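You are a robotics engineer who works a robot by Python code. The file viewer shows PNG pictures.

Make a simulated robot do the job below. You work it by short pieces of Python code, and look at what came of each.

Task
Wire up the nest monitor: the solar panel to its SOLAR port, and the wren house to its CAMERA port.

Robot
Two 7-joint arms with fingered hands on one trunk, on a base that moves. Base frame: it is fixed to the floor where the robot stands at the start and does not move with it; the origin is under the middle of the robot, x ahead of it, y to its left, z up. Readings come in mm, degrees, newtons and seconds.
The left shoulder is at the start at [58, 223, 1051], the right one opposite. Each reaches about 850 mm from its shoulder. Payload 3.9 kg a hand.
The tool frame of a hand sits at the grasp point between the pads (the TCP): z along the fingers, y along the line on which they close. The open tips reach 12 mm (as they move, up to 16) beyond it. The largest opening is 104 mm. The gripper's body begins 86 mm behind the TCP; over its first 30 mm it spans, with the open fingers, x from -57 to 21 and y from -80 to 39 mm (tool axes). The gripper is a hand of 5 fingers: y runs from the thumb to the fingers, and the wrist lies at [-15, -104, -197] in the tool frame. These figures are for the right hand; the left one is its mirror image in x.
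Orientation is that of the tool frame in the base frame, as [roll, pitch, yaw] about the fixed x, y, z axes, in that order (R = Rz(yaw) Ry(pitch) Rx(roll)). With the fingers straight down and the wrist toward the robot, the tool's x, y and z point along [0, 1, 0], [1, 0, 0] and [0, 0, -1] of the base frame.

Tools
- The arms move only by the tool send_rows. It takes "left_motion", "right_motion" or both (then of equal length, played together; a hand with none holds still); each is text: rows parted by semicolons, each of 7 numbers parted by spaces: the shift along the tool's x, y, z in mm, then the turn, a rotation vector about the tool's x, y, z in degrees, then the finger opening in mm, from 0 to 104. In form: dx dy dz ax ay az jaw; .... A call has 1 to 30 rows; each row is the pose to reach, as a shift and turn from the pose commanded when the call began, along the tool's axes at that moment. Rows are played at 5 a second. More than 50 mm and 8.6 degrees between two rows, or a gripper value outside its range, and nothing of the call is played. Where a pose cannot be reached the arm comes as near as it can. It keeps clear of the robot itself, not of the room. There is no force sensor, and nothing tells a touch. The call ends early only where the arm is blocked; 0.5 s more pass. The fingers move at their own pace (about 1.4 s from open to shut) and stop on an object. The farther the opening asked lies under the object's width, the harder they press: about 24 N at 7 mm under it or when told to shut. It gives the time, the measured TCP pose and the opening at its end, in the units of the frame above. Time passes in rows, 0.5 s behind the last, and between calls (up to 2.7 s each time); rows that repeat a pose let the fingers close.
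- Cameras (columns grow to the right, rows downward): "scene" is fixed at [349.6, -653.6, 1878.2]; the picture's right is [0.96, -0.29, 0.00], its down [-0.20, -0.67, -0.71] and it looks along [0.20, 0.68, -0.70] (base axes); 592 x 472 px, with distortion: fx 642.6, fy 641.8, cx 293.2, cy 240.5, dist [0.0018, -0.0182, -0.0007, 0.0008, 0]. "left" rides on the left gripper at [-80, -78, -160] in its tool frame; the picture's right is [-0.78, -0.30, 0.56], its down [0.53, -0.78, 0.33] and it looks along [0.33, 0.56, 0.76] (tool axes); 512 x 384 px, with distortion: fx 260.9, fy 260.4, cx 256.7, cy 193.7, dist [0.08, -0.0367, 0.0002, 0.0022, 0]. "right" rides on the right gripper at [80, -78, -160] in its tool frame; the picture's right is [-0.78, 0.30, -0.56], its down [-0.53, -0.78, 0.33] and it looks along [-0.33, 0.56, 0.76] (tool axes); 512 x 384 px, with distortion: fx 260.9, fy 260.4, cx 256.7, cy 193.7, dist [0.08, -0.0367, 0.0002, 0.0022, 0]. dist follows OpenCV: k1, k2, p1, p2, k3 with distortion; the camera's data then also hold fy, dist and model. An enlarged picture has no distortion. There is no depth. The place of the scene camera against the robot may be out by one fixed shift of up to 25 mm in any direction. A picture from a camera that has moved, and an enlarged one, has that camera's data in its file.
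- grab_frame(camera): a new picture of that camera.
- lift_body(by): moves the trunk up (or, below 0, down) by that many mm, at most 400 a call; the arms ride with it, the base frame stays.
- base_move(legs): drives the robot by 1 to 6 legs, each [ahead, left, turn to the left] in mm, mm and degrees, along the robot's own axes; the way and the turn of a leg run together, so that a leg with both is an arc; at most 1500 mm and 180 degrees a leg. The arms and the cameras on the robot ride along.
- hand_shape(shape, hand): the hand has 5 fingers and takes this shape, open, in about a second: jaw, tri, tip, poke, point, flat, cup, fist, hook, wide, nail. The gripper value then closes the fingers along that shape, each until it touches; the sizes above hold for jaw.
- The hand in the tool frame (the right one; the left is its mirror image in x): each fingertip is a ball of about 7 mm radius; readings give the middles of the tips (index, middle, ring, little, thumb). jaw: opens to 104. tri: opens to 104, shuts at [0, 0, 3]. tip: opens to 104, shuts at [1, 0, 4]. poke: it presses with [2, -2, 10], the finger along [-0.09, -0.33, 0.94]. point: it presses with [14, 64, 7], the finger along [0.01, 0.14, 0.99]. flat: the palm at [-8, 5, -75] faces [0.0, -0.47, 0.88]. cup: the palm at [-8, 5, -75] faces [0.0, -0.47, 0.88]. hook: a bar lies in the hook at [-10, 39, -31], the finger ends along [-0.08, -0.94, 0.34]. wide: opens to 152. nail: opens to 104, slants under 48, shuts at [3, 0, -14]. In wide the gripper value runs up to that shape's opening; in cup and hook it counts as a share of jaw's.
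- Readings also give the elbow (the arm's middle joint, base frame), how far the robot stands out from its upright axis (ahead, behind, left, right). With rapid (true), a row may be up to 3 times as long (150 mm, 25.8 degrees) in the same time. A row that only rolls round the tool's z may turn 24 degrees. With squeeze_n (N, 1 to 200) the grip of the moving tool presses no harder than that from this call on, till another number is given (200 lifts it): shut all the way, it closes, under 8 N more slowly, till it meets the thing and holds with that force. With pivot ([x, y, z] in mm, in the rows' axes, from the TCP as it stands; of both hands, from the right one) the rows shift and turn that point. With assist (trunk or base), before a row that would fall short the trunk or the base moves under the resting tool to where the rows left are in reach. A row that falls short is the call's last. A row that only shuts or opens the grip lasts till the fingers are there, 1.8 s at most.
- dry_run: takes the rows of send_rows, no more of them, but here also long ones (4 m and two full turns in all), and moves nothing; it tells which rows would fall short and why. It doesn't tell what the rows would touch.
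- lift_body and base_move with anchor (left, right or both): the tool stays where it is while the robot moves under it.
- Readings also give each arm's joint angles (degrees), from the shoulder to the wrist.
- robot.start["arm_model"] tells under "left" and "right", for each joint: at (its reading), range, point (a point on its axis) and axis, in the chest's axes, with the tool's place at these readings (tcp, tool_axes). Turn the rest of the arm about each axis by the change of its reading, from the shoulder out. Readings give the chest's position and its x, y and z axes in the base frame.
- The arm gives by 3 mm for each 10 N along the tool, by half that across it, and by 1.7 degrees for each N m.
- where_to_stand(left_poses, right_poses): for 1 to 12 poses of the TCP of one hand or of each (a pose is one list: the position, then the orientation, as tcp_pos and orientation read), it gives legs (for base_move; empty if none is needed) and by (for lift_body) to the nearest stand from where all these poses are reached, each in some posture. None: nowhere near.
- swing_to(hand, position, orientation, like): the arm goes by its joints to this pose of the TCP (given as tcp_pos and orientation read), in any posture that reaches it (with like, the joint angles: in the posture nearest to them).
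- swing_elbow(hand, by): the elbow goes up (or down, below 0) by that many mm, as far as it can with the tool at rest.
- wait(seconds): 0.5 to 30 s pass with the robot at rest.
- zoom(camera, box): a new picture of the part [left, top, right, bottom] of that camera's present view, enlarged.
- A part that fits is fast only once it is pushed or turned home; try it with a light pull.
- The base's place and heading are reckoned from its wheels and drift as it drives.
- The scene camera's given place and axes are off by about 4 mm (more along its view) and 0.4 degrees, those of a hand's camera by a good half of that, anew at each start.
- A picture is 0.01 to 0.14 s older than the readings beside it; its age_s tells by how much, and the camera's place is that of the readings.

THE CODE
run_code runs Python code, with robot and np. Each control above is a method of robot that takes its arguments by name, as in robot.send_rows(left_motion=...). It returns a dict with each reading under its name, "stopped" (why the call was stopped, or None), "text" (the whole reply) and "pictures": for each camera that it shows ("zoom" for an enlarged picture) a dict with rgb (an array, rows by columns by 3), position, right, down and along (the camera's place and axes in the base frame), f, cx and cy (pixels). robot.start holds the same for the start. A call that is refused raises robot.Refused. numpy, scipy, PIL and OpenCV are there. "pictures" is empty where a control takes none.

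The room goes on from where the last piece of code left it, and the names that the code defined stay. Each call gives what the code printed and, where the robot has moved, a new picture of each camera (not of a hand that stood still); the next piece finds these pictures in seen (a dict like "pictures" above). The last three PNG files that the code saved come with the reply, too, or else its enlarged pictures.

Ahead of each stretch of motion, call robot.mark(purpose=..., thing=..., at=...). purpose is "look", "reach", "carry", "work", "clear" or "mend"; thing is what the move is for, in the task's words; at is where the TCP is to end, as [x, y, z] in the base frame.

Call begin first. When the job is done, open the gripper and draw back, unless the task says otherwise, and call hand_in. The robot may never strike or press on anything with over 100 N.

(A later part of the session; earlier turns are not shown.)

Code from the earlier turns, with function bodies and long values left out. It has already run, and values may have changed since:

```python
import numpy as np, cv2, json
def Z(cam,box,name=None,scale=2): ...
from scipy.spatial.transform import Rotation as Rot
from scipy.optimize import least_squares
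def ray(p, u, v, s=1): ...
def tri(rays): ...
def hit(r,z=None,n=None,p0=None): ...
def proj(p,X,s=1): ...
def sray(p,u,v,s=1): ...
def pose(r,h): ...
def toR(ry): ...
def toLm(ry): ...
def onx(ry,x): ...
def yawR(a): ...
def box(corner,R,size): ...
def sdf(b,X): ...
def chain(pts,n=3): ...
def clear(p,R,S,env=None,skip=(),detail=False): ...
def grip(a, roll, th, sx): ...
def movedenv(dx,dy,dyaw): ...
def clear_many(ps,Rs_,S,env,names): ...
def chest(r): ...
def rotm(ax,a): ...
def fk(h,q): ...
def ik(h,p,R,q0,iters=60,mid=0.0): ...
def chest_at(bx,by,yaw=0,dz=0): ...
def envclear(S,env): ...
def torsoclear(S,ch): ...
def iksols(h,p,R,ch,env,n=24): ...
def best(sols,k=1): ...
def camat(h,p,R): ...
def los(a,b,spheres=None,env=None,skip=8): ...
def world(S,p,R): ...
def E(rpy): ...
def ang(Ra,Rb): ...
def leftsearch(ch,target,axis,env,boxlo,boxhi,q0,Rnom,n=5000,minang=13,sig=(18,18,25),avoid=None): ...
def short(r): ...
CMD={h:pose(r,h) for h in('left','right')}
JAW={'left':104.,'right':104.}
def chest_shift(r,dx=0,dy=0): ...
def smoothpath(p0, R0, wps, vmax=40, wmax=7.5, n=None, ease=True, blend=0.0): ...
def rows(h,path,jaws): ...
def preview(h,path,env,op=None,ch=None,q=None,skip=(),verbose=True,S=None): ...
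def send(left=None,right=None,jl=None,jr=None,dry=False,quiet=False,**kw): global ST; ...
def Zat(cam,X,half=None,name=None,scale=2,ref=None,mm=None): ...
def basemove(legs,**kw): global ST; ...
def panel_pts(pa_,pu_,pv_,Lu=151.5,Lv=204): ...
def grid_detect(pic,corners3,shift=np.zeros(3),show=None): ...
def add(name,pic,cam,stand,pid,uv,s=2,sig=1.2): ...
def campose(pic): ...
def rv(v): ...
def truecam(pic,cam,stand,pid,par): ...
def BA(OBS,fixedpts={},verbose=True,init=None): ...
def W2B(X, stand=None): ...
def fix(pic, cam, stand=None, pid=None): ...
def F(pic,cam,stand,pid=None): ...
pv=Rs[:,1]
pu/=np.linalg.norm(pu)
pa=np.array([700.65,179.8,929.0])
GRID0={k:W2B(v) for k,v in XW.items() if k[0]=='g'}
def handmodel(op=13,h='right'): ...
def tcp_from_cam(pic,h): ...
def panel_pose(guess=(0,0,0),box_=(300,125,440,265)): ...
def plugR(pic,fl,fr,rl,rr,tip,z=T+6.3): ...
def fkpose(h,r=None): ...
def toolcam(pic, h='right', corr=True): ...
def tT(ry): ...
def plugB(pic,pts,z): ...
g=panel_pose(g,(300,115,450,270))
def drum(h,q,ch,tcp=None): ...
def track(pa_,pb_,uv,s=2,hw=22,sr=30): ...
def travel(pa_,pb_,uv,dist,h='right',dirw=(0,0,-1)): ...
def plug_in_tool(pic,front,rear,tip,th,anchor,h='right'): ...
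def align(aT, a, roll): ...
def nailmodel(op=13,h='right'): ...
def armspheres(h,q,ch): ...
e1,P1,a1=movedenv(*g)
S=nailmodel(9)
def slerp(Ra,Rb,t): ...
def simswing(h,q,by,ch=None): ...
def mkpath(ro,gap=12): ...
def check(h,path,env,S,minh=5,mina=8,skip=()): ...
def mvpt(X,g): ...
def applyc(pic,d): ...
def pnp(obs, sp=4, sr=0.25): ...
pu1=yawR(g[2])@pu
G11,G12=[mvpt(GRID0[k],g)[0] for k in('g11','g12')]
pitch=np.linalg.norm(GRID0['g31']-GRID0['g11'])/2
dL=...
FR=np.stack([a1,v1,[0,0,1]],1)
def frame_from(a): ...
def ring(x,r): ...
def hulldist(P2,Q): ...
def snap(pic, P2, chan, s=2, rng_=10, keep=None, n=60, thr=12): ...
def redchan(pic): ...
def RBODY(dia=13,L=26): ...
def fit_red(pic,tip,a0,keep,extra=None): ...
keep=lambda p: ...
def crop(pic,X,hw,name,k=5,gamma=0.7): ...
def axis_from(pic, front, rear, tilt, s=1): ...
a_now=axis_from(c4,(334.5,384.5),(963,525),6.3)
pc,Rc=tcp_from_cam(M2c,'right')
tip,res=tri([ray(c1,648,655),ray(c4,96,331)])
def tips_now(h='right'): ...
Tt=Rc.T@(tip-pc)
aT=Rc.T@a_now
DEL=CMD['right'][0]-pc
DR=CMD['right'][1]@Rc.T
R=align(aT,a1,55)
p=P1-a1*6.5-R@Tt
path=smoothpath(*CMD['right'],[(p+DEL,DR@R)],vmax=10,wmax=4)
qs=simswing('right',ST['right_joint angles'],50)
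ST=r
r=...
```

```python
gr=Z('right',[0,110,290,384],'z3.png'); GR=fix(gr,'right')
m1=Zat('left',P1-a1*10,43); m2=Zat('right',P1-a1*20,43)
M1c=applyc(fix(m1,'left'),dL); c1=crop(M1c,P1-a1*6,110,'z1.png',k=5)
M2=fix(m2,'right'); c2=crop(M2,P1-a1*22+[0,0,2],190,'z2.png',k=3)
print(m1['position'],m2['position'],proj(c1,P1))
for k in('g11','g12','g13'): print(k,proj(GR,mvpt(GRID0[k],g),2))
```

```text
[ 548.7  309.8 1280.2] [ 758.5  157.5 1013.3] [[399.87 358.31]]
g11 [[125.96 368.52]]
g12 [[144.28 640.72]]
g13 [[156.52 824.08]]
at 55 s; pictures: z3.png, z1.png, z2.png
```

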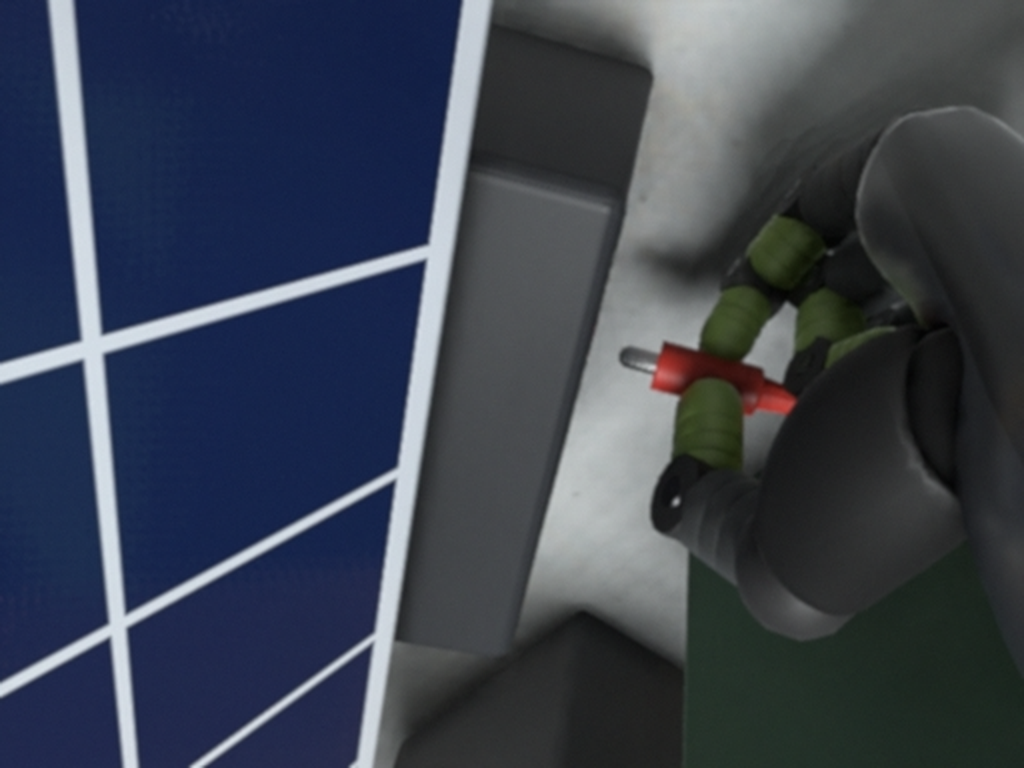

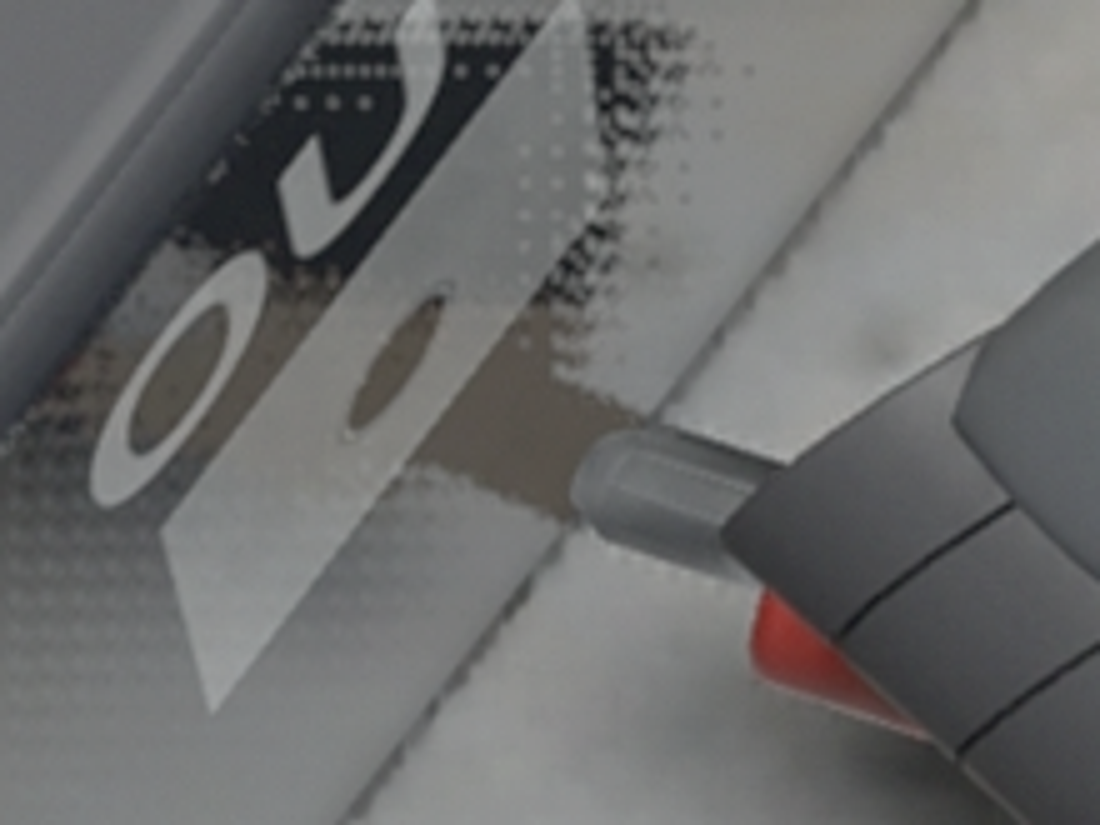

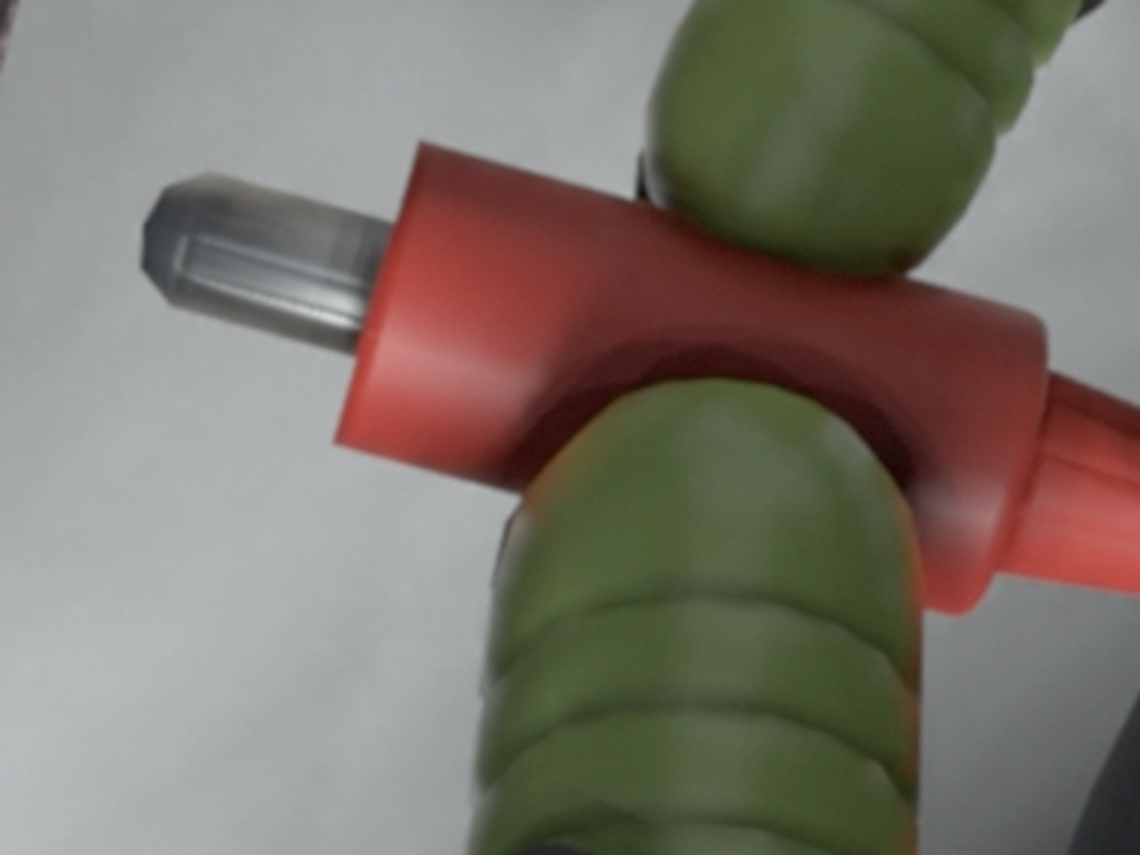

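```python
G13=mvpt(GRID0['g13'],g)[0]
dR=pnp([(GR,G11,(93,347),2,1.5),(GR,G12,(118,627),2,1.5),(GR,G11-pu1*(pitch-1),(430,252),2,2.5),(GR,G12-pu1*(pitch-1),(398,474),2,2.5),(GR,G13-pu1*(pitch-1),(375,638),2,2.5)])
c2c=applyc(c2,dR)
tip,res=tri([ray(c1,583,478),ray(c2c,146,238)]); print('tip',(tip-P1)@FR,res)
a_now=axis_from(c2c,(377,292),(1003,466),-0.5); print('axis',np.degrees(np.arcsin(a_now@FR))[1:])
pc,Rc=tcp_from_cam(c2c,'right'); print('axis in tool',Rc.T@a_now,'tip in tool',Rc.T@(tip-pc),'pinch',Rc.T@(tip-a_now*24.5-pc))
o,d=ray(c1,583,478); n=np.cross(d,ray(c1,760,527)[1]); print('left line check',np.degrees(np.arcsin(a_now@n/np.linalg.norm(n))))
m1n=Zat('left',P1-a1*10,43); m2n=Zat('right',P1-a1*20,43)
ul=proj(M1c,tip-a_now*2)[0]; ur=proj(applyc(M2,dR),tip-a_now*2)[0]
print(track(m1,m1n,ul,1,hw=10),track(m2,m2n,ur,1,hw=22))
```

```text
corr [-2.93  0.21 -0.17 -0.08  0.01 -0.06] res [ 0.1 -0.1  0.1 -0.  -0.4 -0.1  0.   0.   0.   0.5]
tip [-7.21  1.12 -3.09] [0.2, 0.2]
axis [ 1.54 -6.78]
axis in tool [ 0.9  -0.09  0.42] tip in tool [23.01 -5.91  2.36] pinch [ 0.89 -3.77 -7.97]
left line check -3.1703835341806084
((346, 205), (np.float64(346.0027037952095), np.float64(205.7069021165371)), np.float32(0.9630224)) ((151, 141), (np.float64(150.94203716889024), np.float64(140.3109455704689)), np.float32(0.99269974))
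at 60 s; pictures: 165_zoom.png, 167_zoom.png
```

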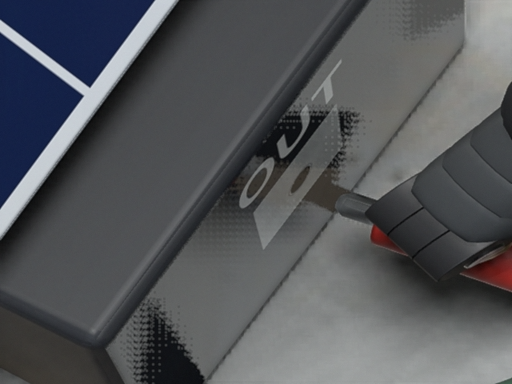

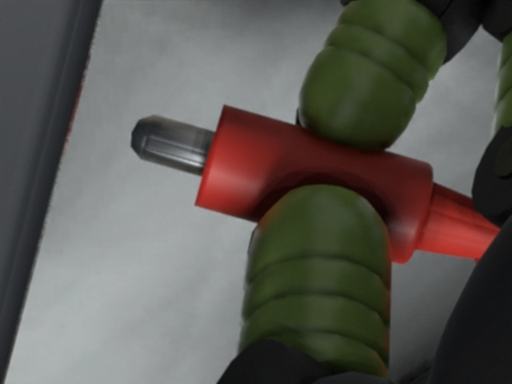

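```python
def moveplug(tip,dtip,rotv=(0,0,0),FRm=None,n=2,delta=None,h='right',**kw):
    # shift the plug's tip by dtip and turn about it (both in port axes)
    FRm=FR if FRm is None else FRm; p,R=CMD[h]; Q=rv(FRm@np.array(rotv,float)); t=tip+(DEL if delta is None else delta)
    path=smoothpath(p,R,[(t+Q@(p-t)+FRm@np.array(dtip,float),Q@R)],n=n,ease=False)
    return path
DEL=CMD['right'][0]-pc
path=moveplug(tip,(5.4,-1.15,3.1),(0,-3,-1.5),n=3)
print((rv(FR@np.array([0,-3,-1.5]))@a_now)@FR)
if check('right',[(a-DEL,b) for a,b in path],e1,S,minh=3,mina=5):
    r=send(right=path); print(r['right_fingertips'])
    gr=Z('right',[0,110,290,384],'z3.png'); GR=fix(gr,'right')
    m1=Zat('left',P1-a1*10,43); m2=Zat('right',P1-a1*15,43)
    M1c=applyc(fix(m1,'left'),dL); c1=crop(M1c,P1-a1*6,110,'z1.png',k=5)
    M2=fix(m2,'right'); c2=crop(M2,P1-a1*14+[0,0,2],190,'z2.png',k=3)
    print(m1['position'],m2['position'],proj(c1,P1))
```

```text
[ 1.    0.   -0.07]
check right True n 3 ik True hand (8.1, 'monitor', [-15.0, -104.0, -197.0], 2) arm (8.4, 'monitor', 2) margin 34 torso 151.2 q_end [  85.   11. -101.   90.  -96.   56.  -17.] elbow [ 587. -162. 1119.]
right t 64.5 pos [678.  241.3 859.7] err [ 0.45 -2.17 -0.18] ang err [ 0.03 -0.2   0.17] open 3.6 q [84.8, 10.9, -101.0, 89.7, -96.4, 55.5, -17.3] elbow [584.6, -162.3, 1121.0]
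["right joints allow a turn about the tool's z of: [360.0, -60.0]"]
[[2.6, 9.3, -11.8], [-8.0, -3.0, -58.0], [-24.8, -3.9, -64.5], [-37.0, -4.9, -70.4], [3.3, -12.1, -15.0]]
[ 548.7  309.8 1280.2] [ 755.   154.9 1016.9] [[399.87 358.65]]
at 65 s; pictures: scene, right, z3.png, z1.png, z2.png
```

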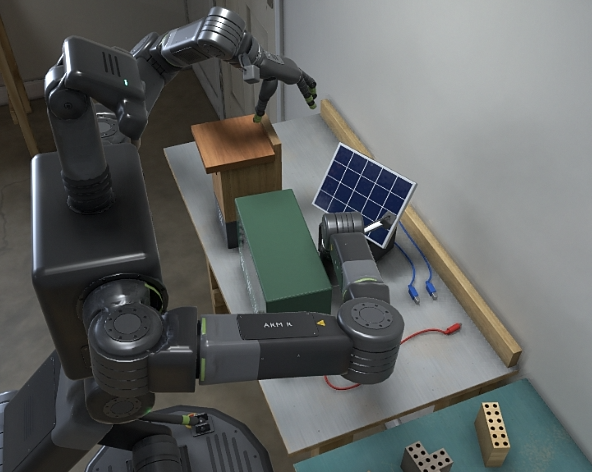

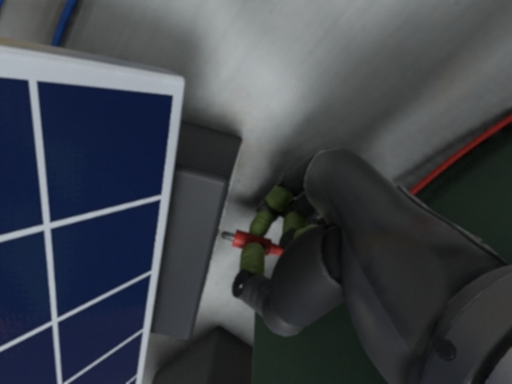

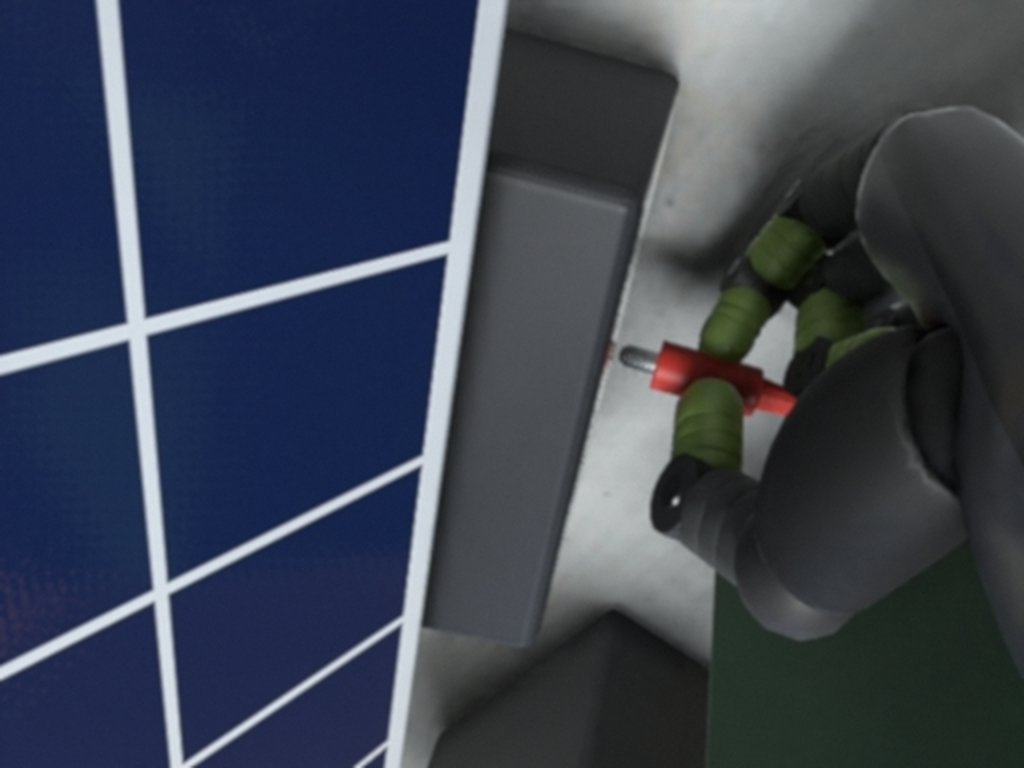

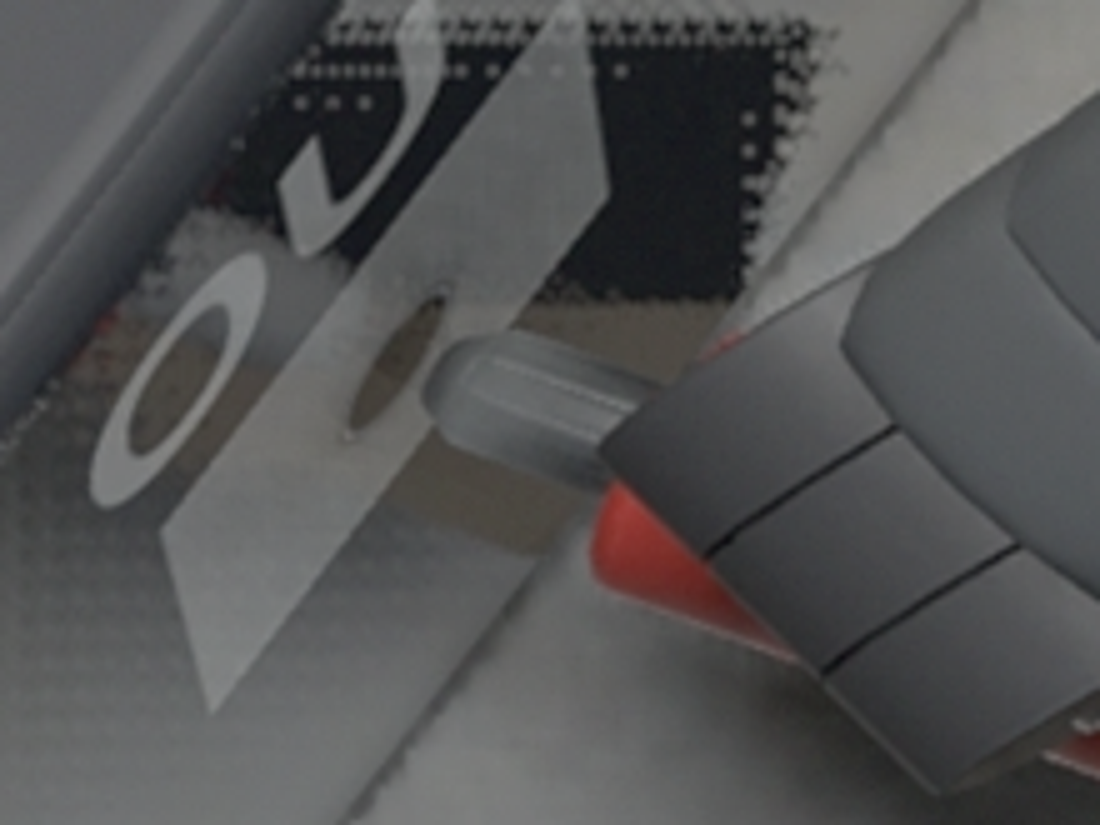

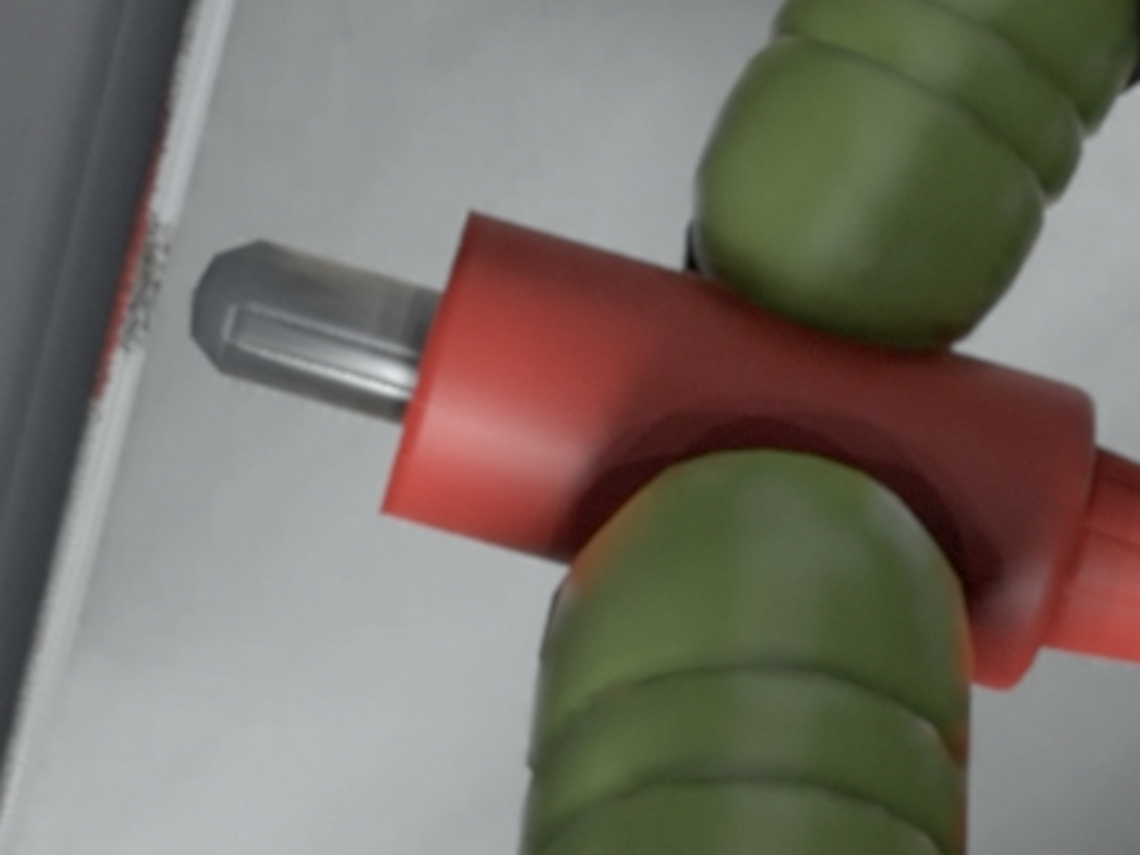

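```python
dR=pnp([(GR,G11,(137,329),2,1.5),(GR,G12,(161,594),2,1.5),(GR,G11-pu1*(pitch-1),(448,247),2,2.5),(GR,G12-pu1*(pitch-1),(423,461),2,2.5),(GR,G13-pu1*(pitch-1),(403,622),2,2.5)])
c2c=applyc(c2,dR)
tip,res=tri([ray(c1,433,381),ray(c2c,197,304)]); print('tip',(tip-P1)@FR,res)
a_now=axis_from(c2c,(427,361),(1050,541),-1.5); print('axis',np.degrees(np.arcsin(a_now@FR))[1:])
pc,Rc=tcp_from_cam(c2c,'right'); print('axis in tool',Rc.T@a_now,'tip in tool',Rc.T@(tip-pc),'pinch',Rc.T@(tip-a_now*24.5-pc))
o,d=ray(c1,433,381); n=np.cross(d,ray(c1,620,440)[1]); print('left line check',np.degrees(np.arcsin(a_now@n/np.linalg.norm(n))))
```

```text
corr [-2.64 -0.45 -0.35 -0.02  0.02  0.05] res [-0.   0.  -0.1 -0.1  0.4  0.1 -0.1  0.1  0.  -0. ]
tip [-1.3   0.42 -0.1 ] [0.2, 0.2]
axis [ 0.32 -4.98]
axis in tool [ 0.9  -0.07  0.43] tip in tool [22.95 -5.57  2.68] pinch [ 0.93 -3.82 -7.93]
left line check -2.2525181308764846
at 65 s; pictures: none, as the robot has not moved
```

```python
robot.mark(purpose='work',thing='red plug into the solar panel OUT port',at=(CMD['right'][0]+a1*12).round().tolist())
p,R=CMD['right']; pS=p.copy()
path=[(p+FR@np.array(d),R) for d in[(1.5,-.4,0),(3.5,-.4,-.1),(5.5,-.4,-.7),(7.5,-.4,-1.4)]]
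r=send(right=path); print(r['right_fingertips'])
def lookOUT():
    global m1,m2,c1,c2
    m1=Zat('left',P1-a1*10,43); m2=Zat('right',P1-a1*12,43)
    c1=crop(applyc(fix(m1,'left'),dL),P1-a1*6,110,'z1.png',k=5)
    c2=crop(fix(m2,'right'),P1-a1*12+[0,0,2],190,'z2.png',k=3)
lookOUT()
```

```text
right t 65.8 pos [683.4 244.2 858.8] err [-0.84 -2.67  0.32] ang err [ 0.03 -0.2   0.27] open 3.3 q [84.6, 10.2, -100.8, 87.8, -95.8, 55.6, -18.7] elbow [589.0, -158.2, 1116.1]
["right joints allow a turn about the tool's z of: [360.0, -60.0]"]
[[2.6, 9.3, -11.8], [-7.4, -1.9, -58.5], [-24.8, -3.9, -64.5], [-37.0, -4.9, -70.4], [0.8, -12.2, -14.5]]
at 66 s; pictures: scene, right, z1.png, z2.png
```

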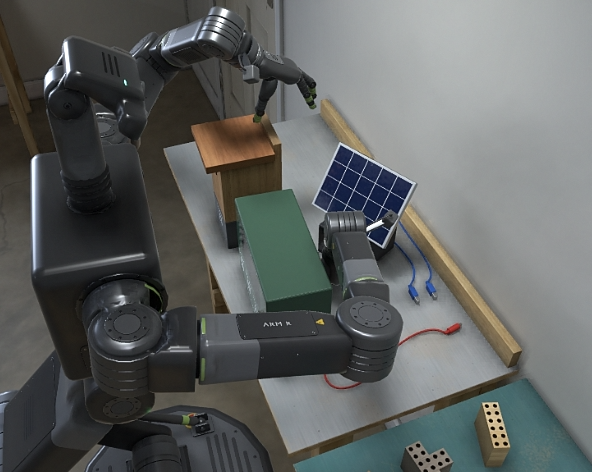

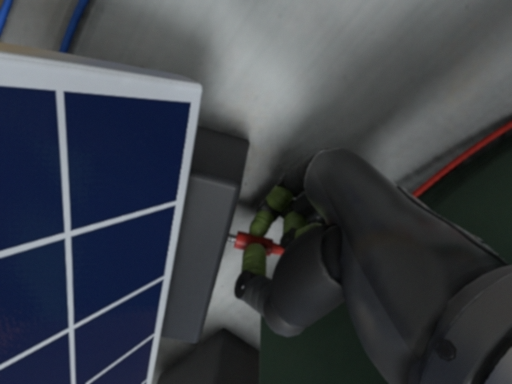

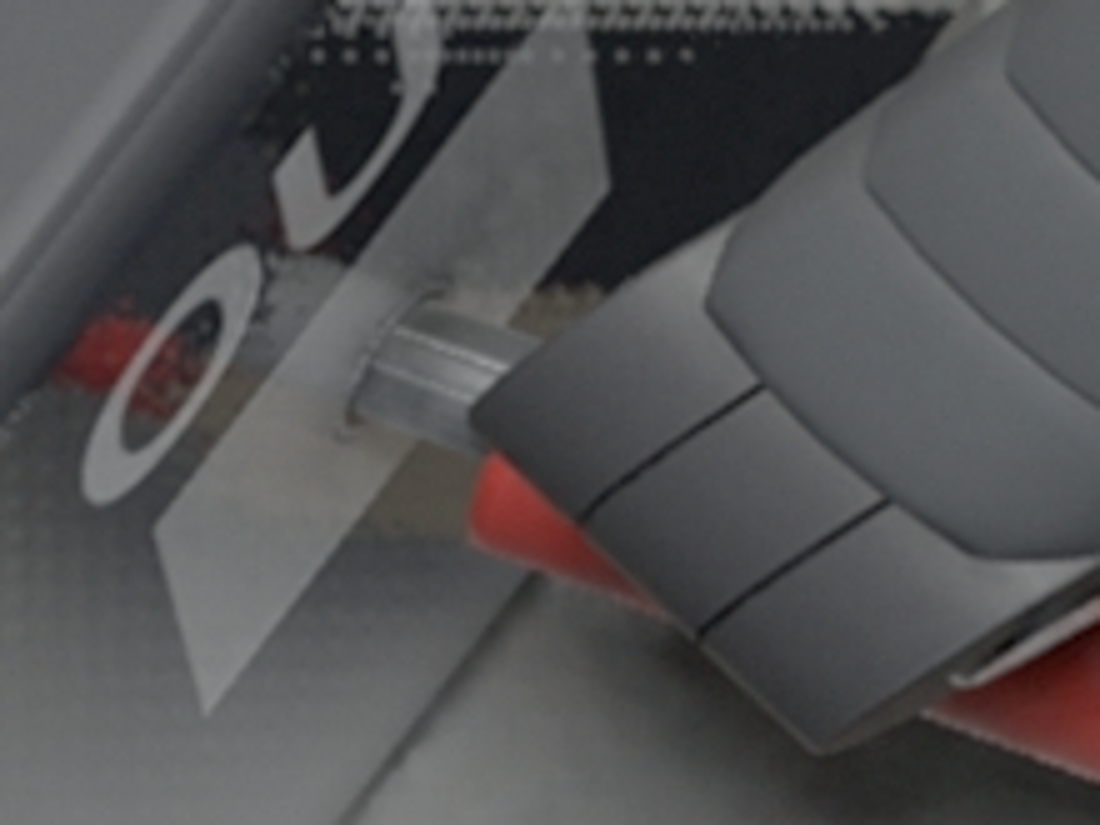

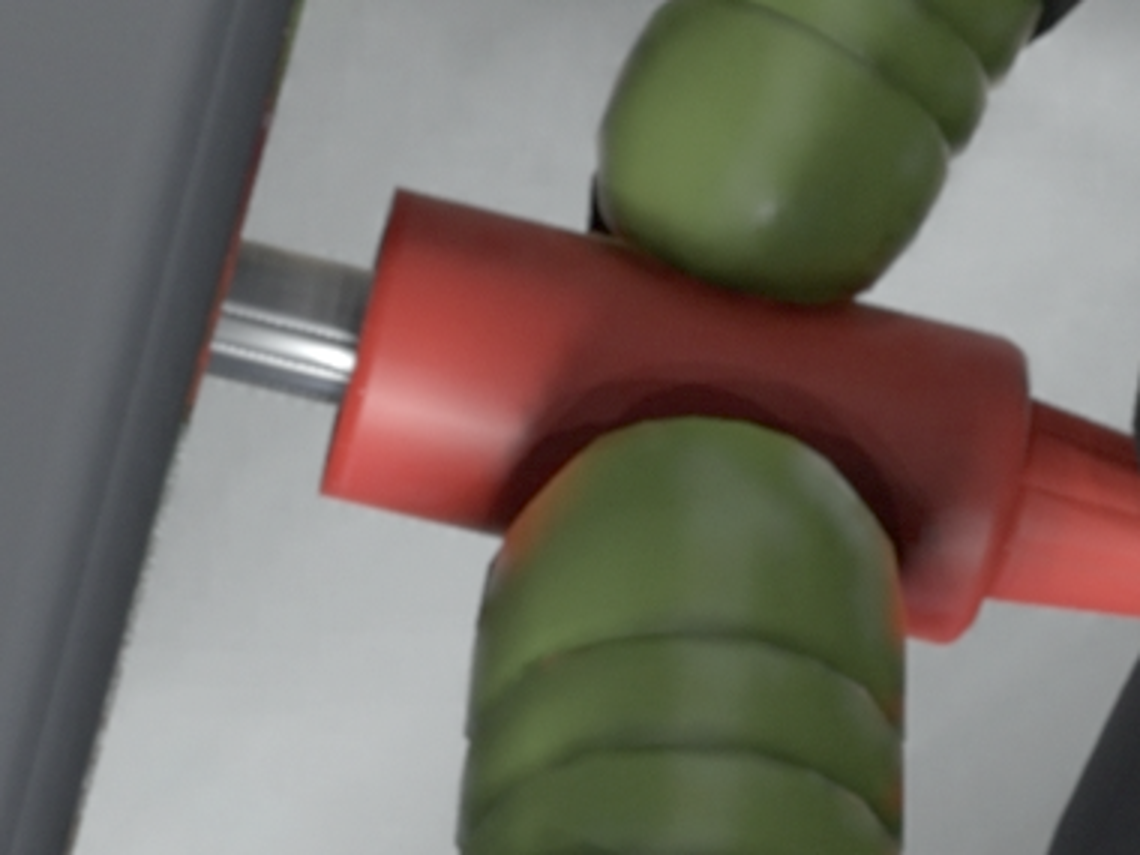

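```python
def axis2(pa_,l1,pb_,l2,ref,s=1):
    n1=np.cross(ray(pa_,*l1[0],s)[1],ray(pa_,*l1[1],s)[1]); n2=np.cross(ray(pb_,*l2[0],s)[1],ray(pb_,*l2[1],s)[1])
    a=np.cross(n1,n2); a/=np.linalg.norm(a); return a*np.sign(a@ref)
c2c=applyc(c2,dR)
a_now=axis2(c1,((478,548),(1095,780)),c2c,((360,340),(981,492)),a1); print(np.degrees(np.arcsin(a_now@FR))[1:])
a_now2=axis2(c1,((478,548),(1095,780)),c2c,((398,188),(1005,337)),a1); print(np.degrees(np.arcsin(a_now2@FR))[1:])
def panel_left(guess):
    pic=applyc(fix(Z('left',[290,10,512,250]),'left'),dL); gg=np.array(guess,float)
    pts=grid_detect(pic,mvpt(panel_pts(pa,pu,pv,150,200),gg))
    X=np.array([GRID0['g%d%d'%k] for k in pts]); UV=np.array(list(pts.values()))
    s=least_squares(lambda g:(proj(pic,mvpt(X,g))-UV).ravel(),gg,loss='soft_l1'); print('panel (left cam)',s.x,len(pts),np.sqrt((s.fun**2).mean()).round(2)); return s.x
gl_=panel_left(g)
m1n=Zat('left',P1-a1*18,43,'z1.png'); m2n=Zat('right',P1-a1*12,43,'z2.png')
```

```text
[ 0.79 -1.46]
[ 0.82 -1.37]
panel (left cam) [22.57 -1.67 23.9 ] 12 0.04
at 66 s; pictures: z1.png, z2.png
```

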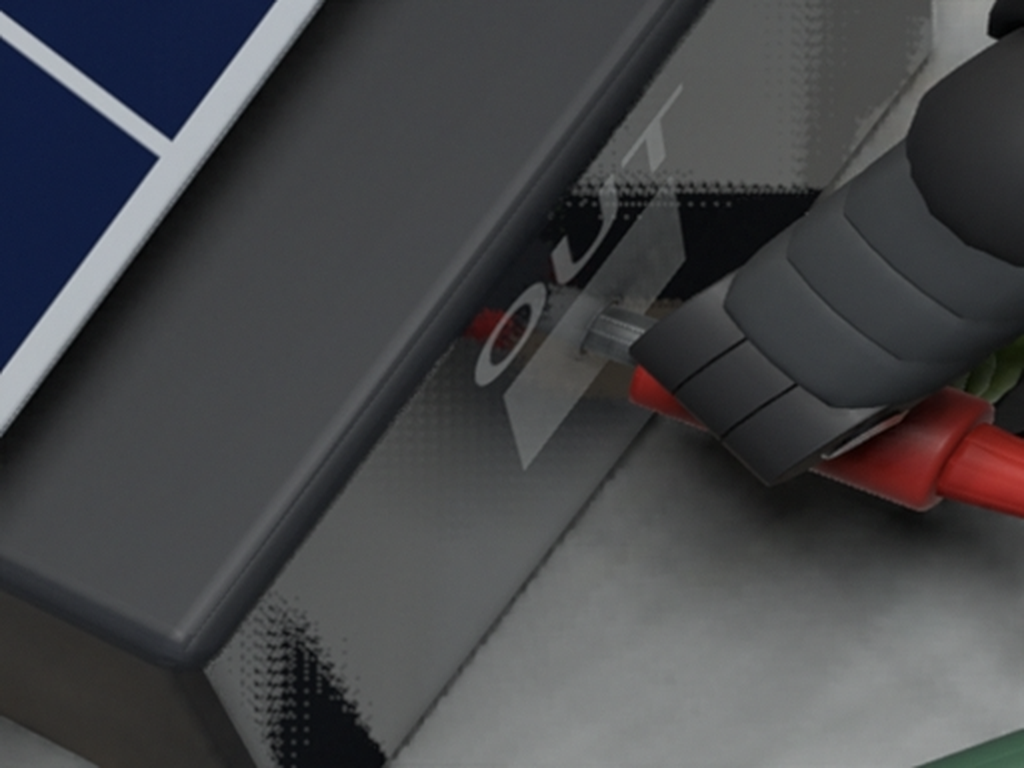

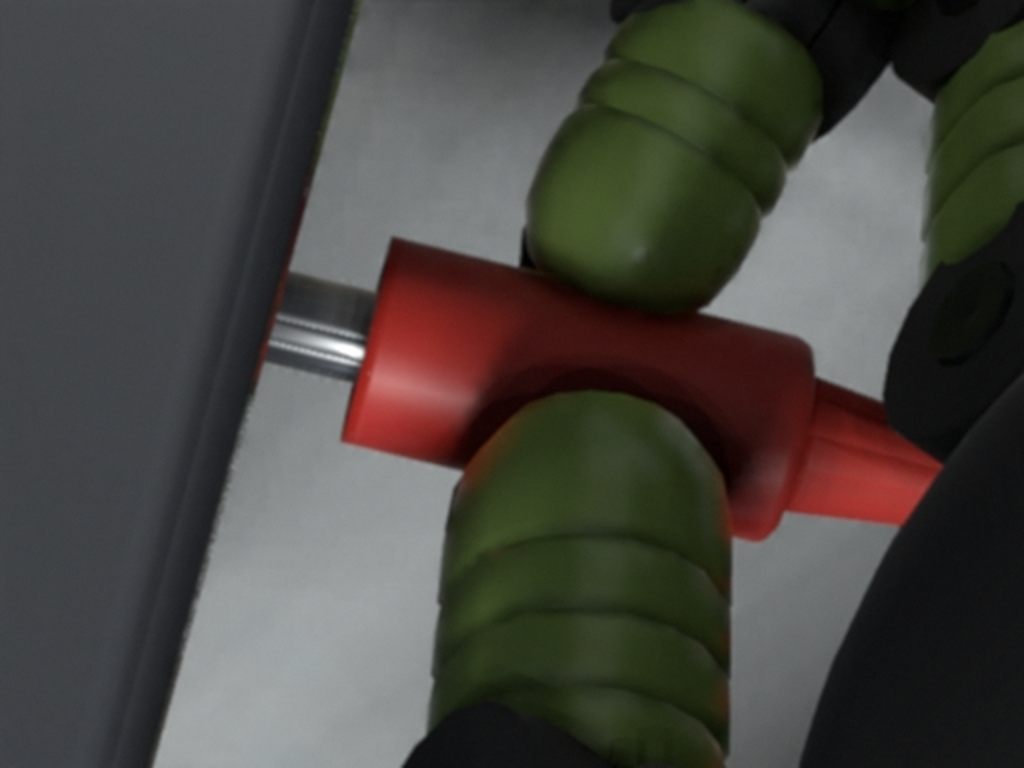

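```python
p,R=CMD['right']
path=[(p+FR@np.array(d),R) for d in[(2,0,-.2),(4,0,-.3),(6.5,0,-.3)]]
r=send(right=path,squeeze_n=13); print(r['right_fingertips'])
gl_=panel_left(g)
m1n=Zat('left',P1-a1*18,43,'z1.png'); m2n=Zat('right',P1-a1*12,43,'z2.png')
```

```text
right t 67.0 pos [687.7 248.1 858.7] err [-2.17 -2.02  0.52] ang err [-0.18 -0.12  0.25] open 3.3 q [84.3, 9.3, -100.5, 86.1, -95.1, 55.9, -19.8] elbow [589.2, -154.3, 1115.9]
["right joints allow a turn about the tool's z of: [360.0, -60.0]"]
[[7.1, 9.8, -11.9], [-7.4, -1.9, -58.5], [-24.8, -3.9, -64.5], [-37.0, -4.9, -70.4], [0.3, -11.7, -15.4]]
panel (left cam) [21.91 -2.96 24.14] 12 0.13
at 67 s; pictures: scene, right, z1.png, z2.png
```

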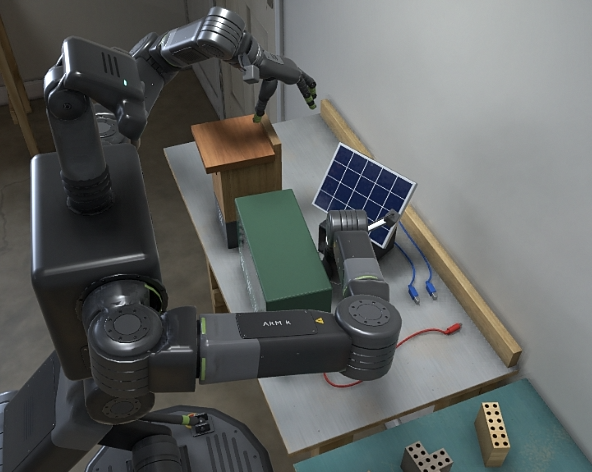

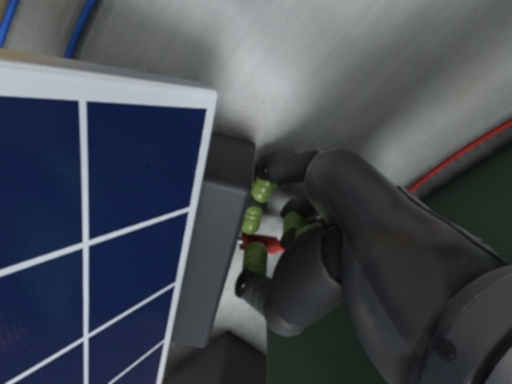

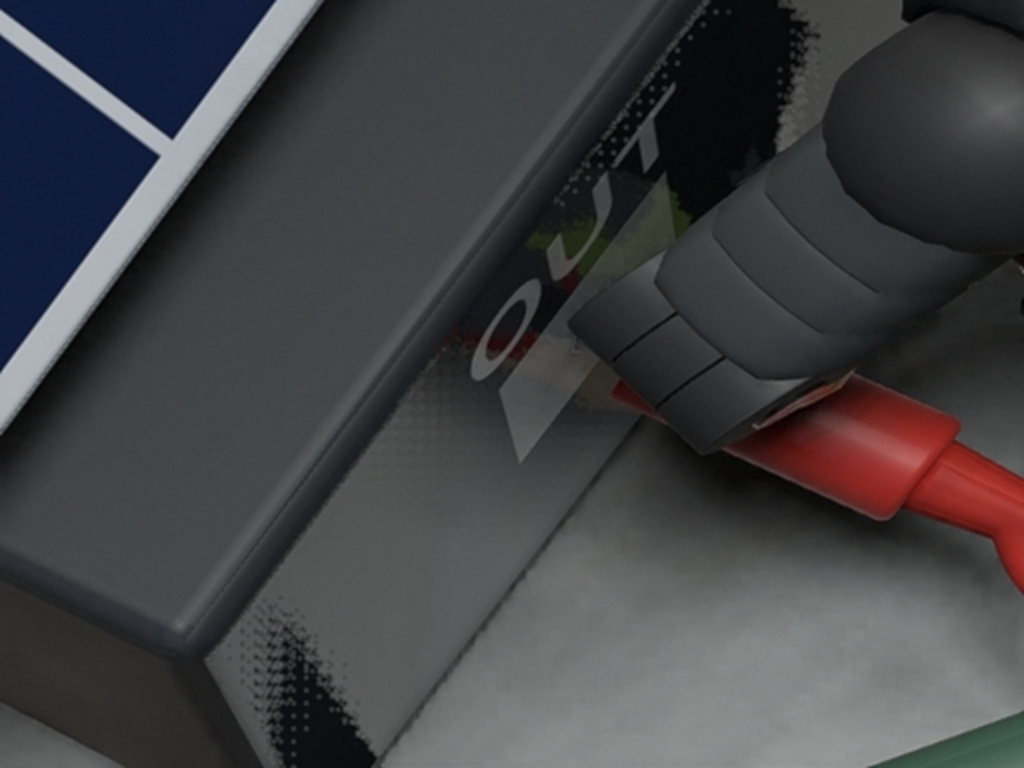

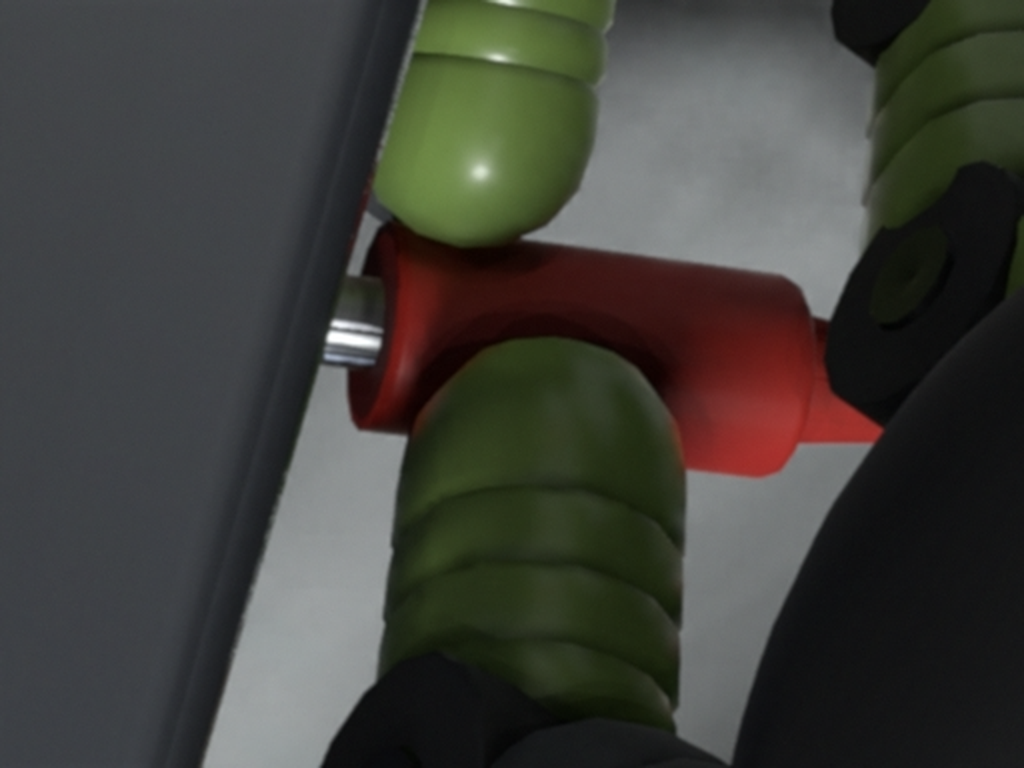

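```python
m1n=Zat('left',P1-a1*18,43,'z1.png'); m2n=Zat('right',P1-a1*12,43,'z2.png'); gr=Z('right',[0,110,290,384],'z3.png')
gl_=panel_left(g); print(tips_now())
A=applyc(fix(m1n,'left'),dL); B=applyc(fix(m2n,'right'),dR)
a_now=axis2(A,((615,398),(880,518)),B,((400,226),(785,275)),a1,s=2); print(np.degrees(np.arcsin(a_now@FR))[1:])
rear,res=tri([ray(A,925,468,2),ray(B,790,380,2)]); print('rear',(rear-P1)@FR,res,'tip',(rear+a_now*34-P1)@FR)
```

```text
panel (left cam) [21.91 -2.96 24.14] 12 0.13
[[ 10.84   7.97 -13.07]
 [ -8.24  -1.94 -60.18]
 [-25.04  -3.99 -66.04]
 [-37.08  -4.91 -71.01]
 [  0.84 -11.03 -17.06]]
[-0.05 10.38]
rear [-31.77  -0.54  -4.11] [0.3, 0.3] tip [ 1.67 -0.56  2.01]
at 67 s; pictures: scene, z1.png, z2.png, z3.png
```

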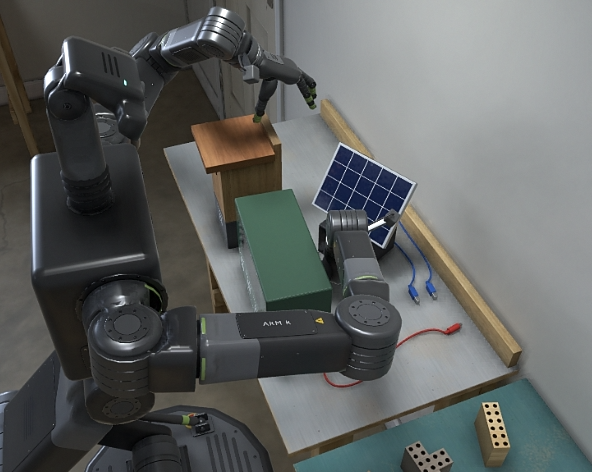

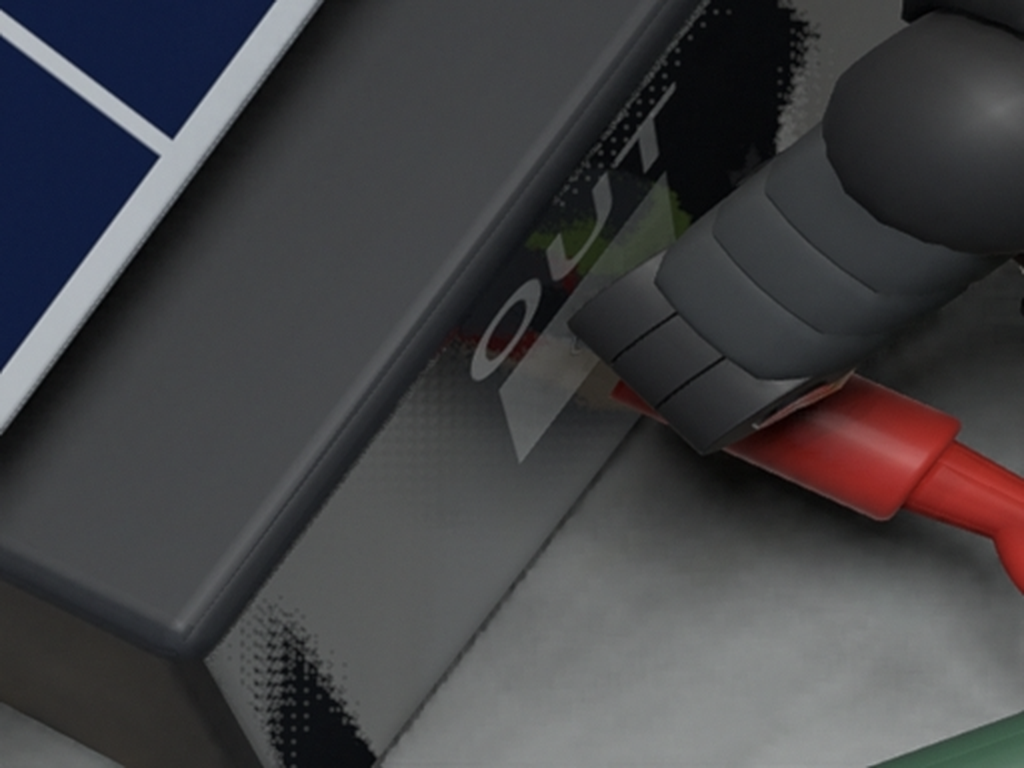

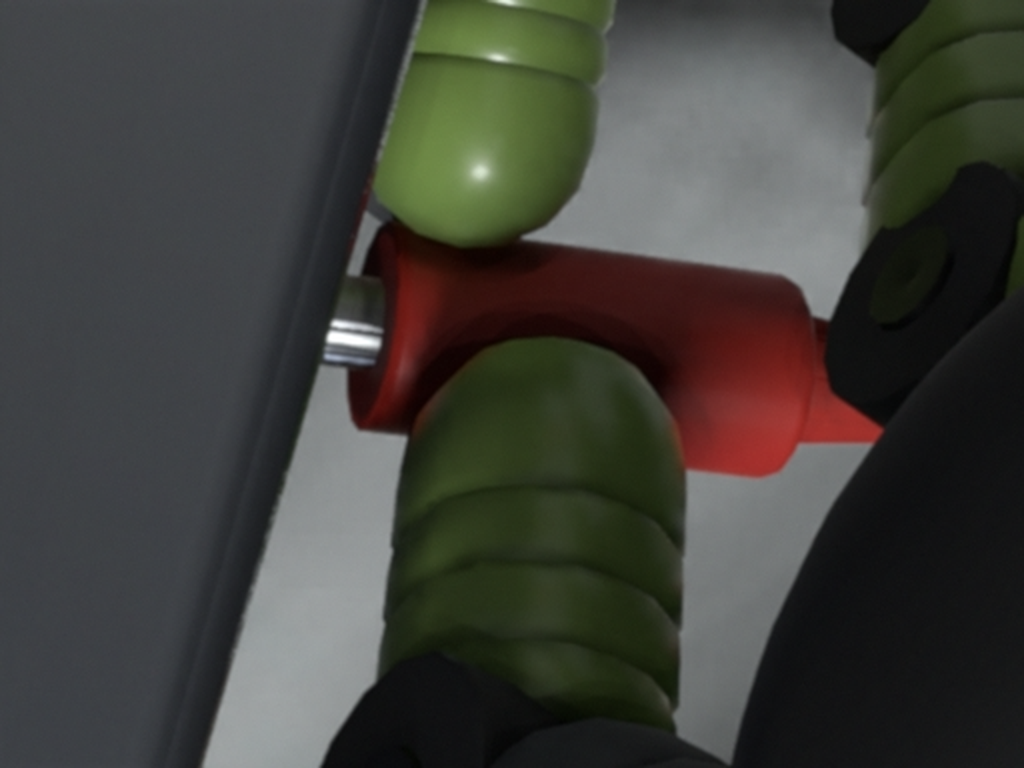

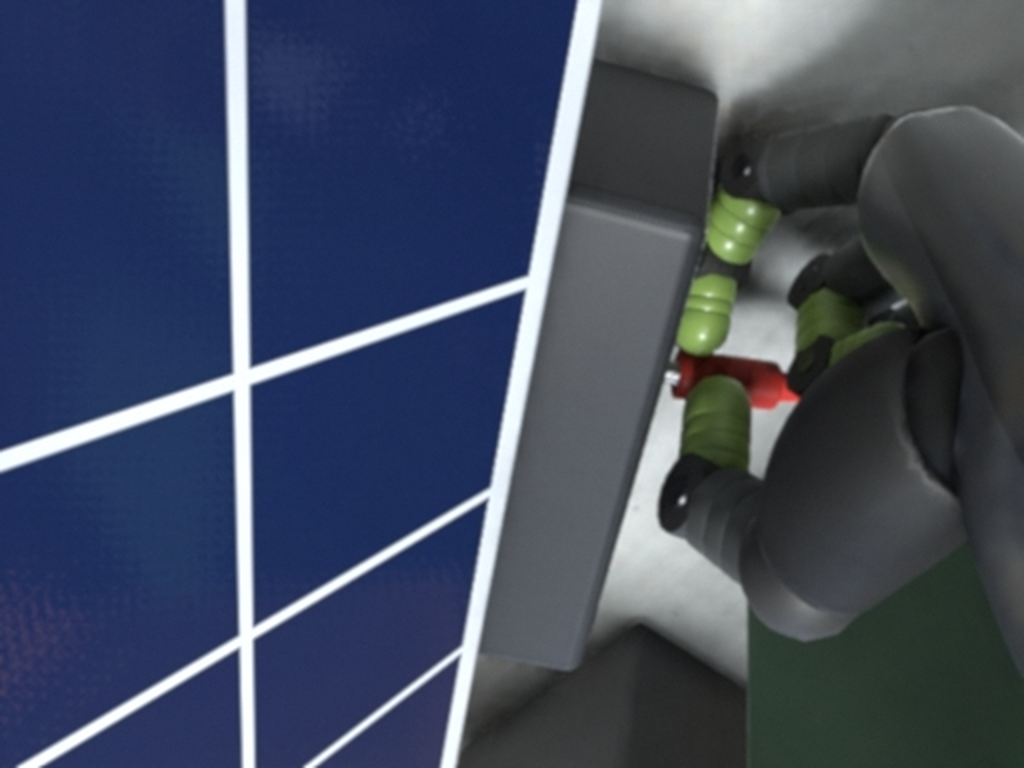

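```python
robot.mark(purpose='mend',thing='red plug into the solar panel OUT port',at=(CMD['right'][0]-a1*4).round().tolist())
p,R=CMD['right']
path=[(p+FR@np.array(d),R) for d in[(-2,0,.5),(-4,0,1.0),(-5.5,0,1.2)]]
r=send(right=path,squeeze_n=7); print(r['right_fingertips'])
m1n=Zat('left',P1-a1*18,43,'z1.png'); m2n=Zat('right',P1-a1*12,50,'z2.png')
```

```text
right t 68.4 pos [684.3 246.  860.8] err [-0.81 -1.37  1.42] ang err [ 0.12 -0.09  0.38] open 0.4 q [84.6, 10.0, -100.6, 87.6, -95.6, 55.9, -18.8] elbow [588.7, -155.0, 1119.7]
["right joints allow a turn about the tool's z of: [360.0, -60.0]"]
[[4.3, 2.9, -15.7], [-7.9, -3.0, -55.7], [-25.0, -5.2, -63.5], [-36.8, -5.9, -67.8], [2.5, -9.6, -16.0]]
at 68 s; pictures: scene, right, z1.png, z2.png
```

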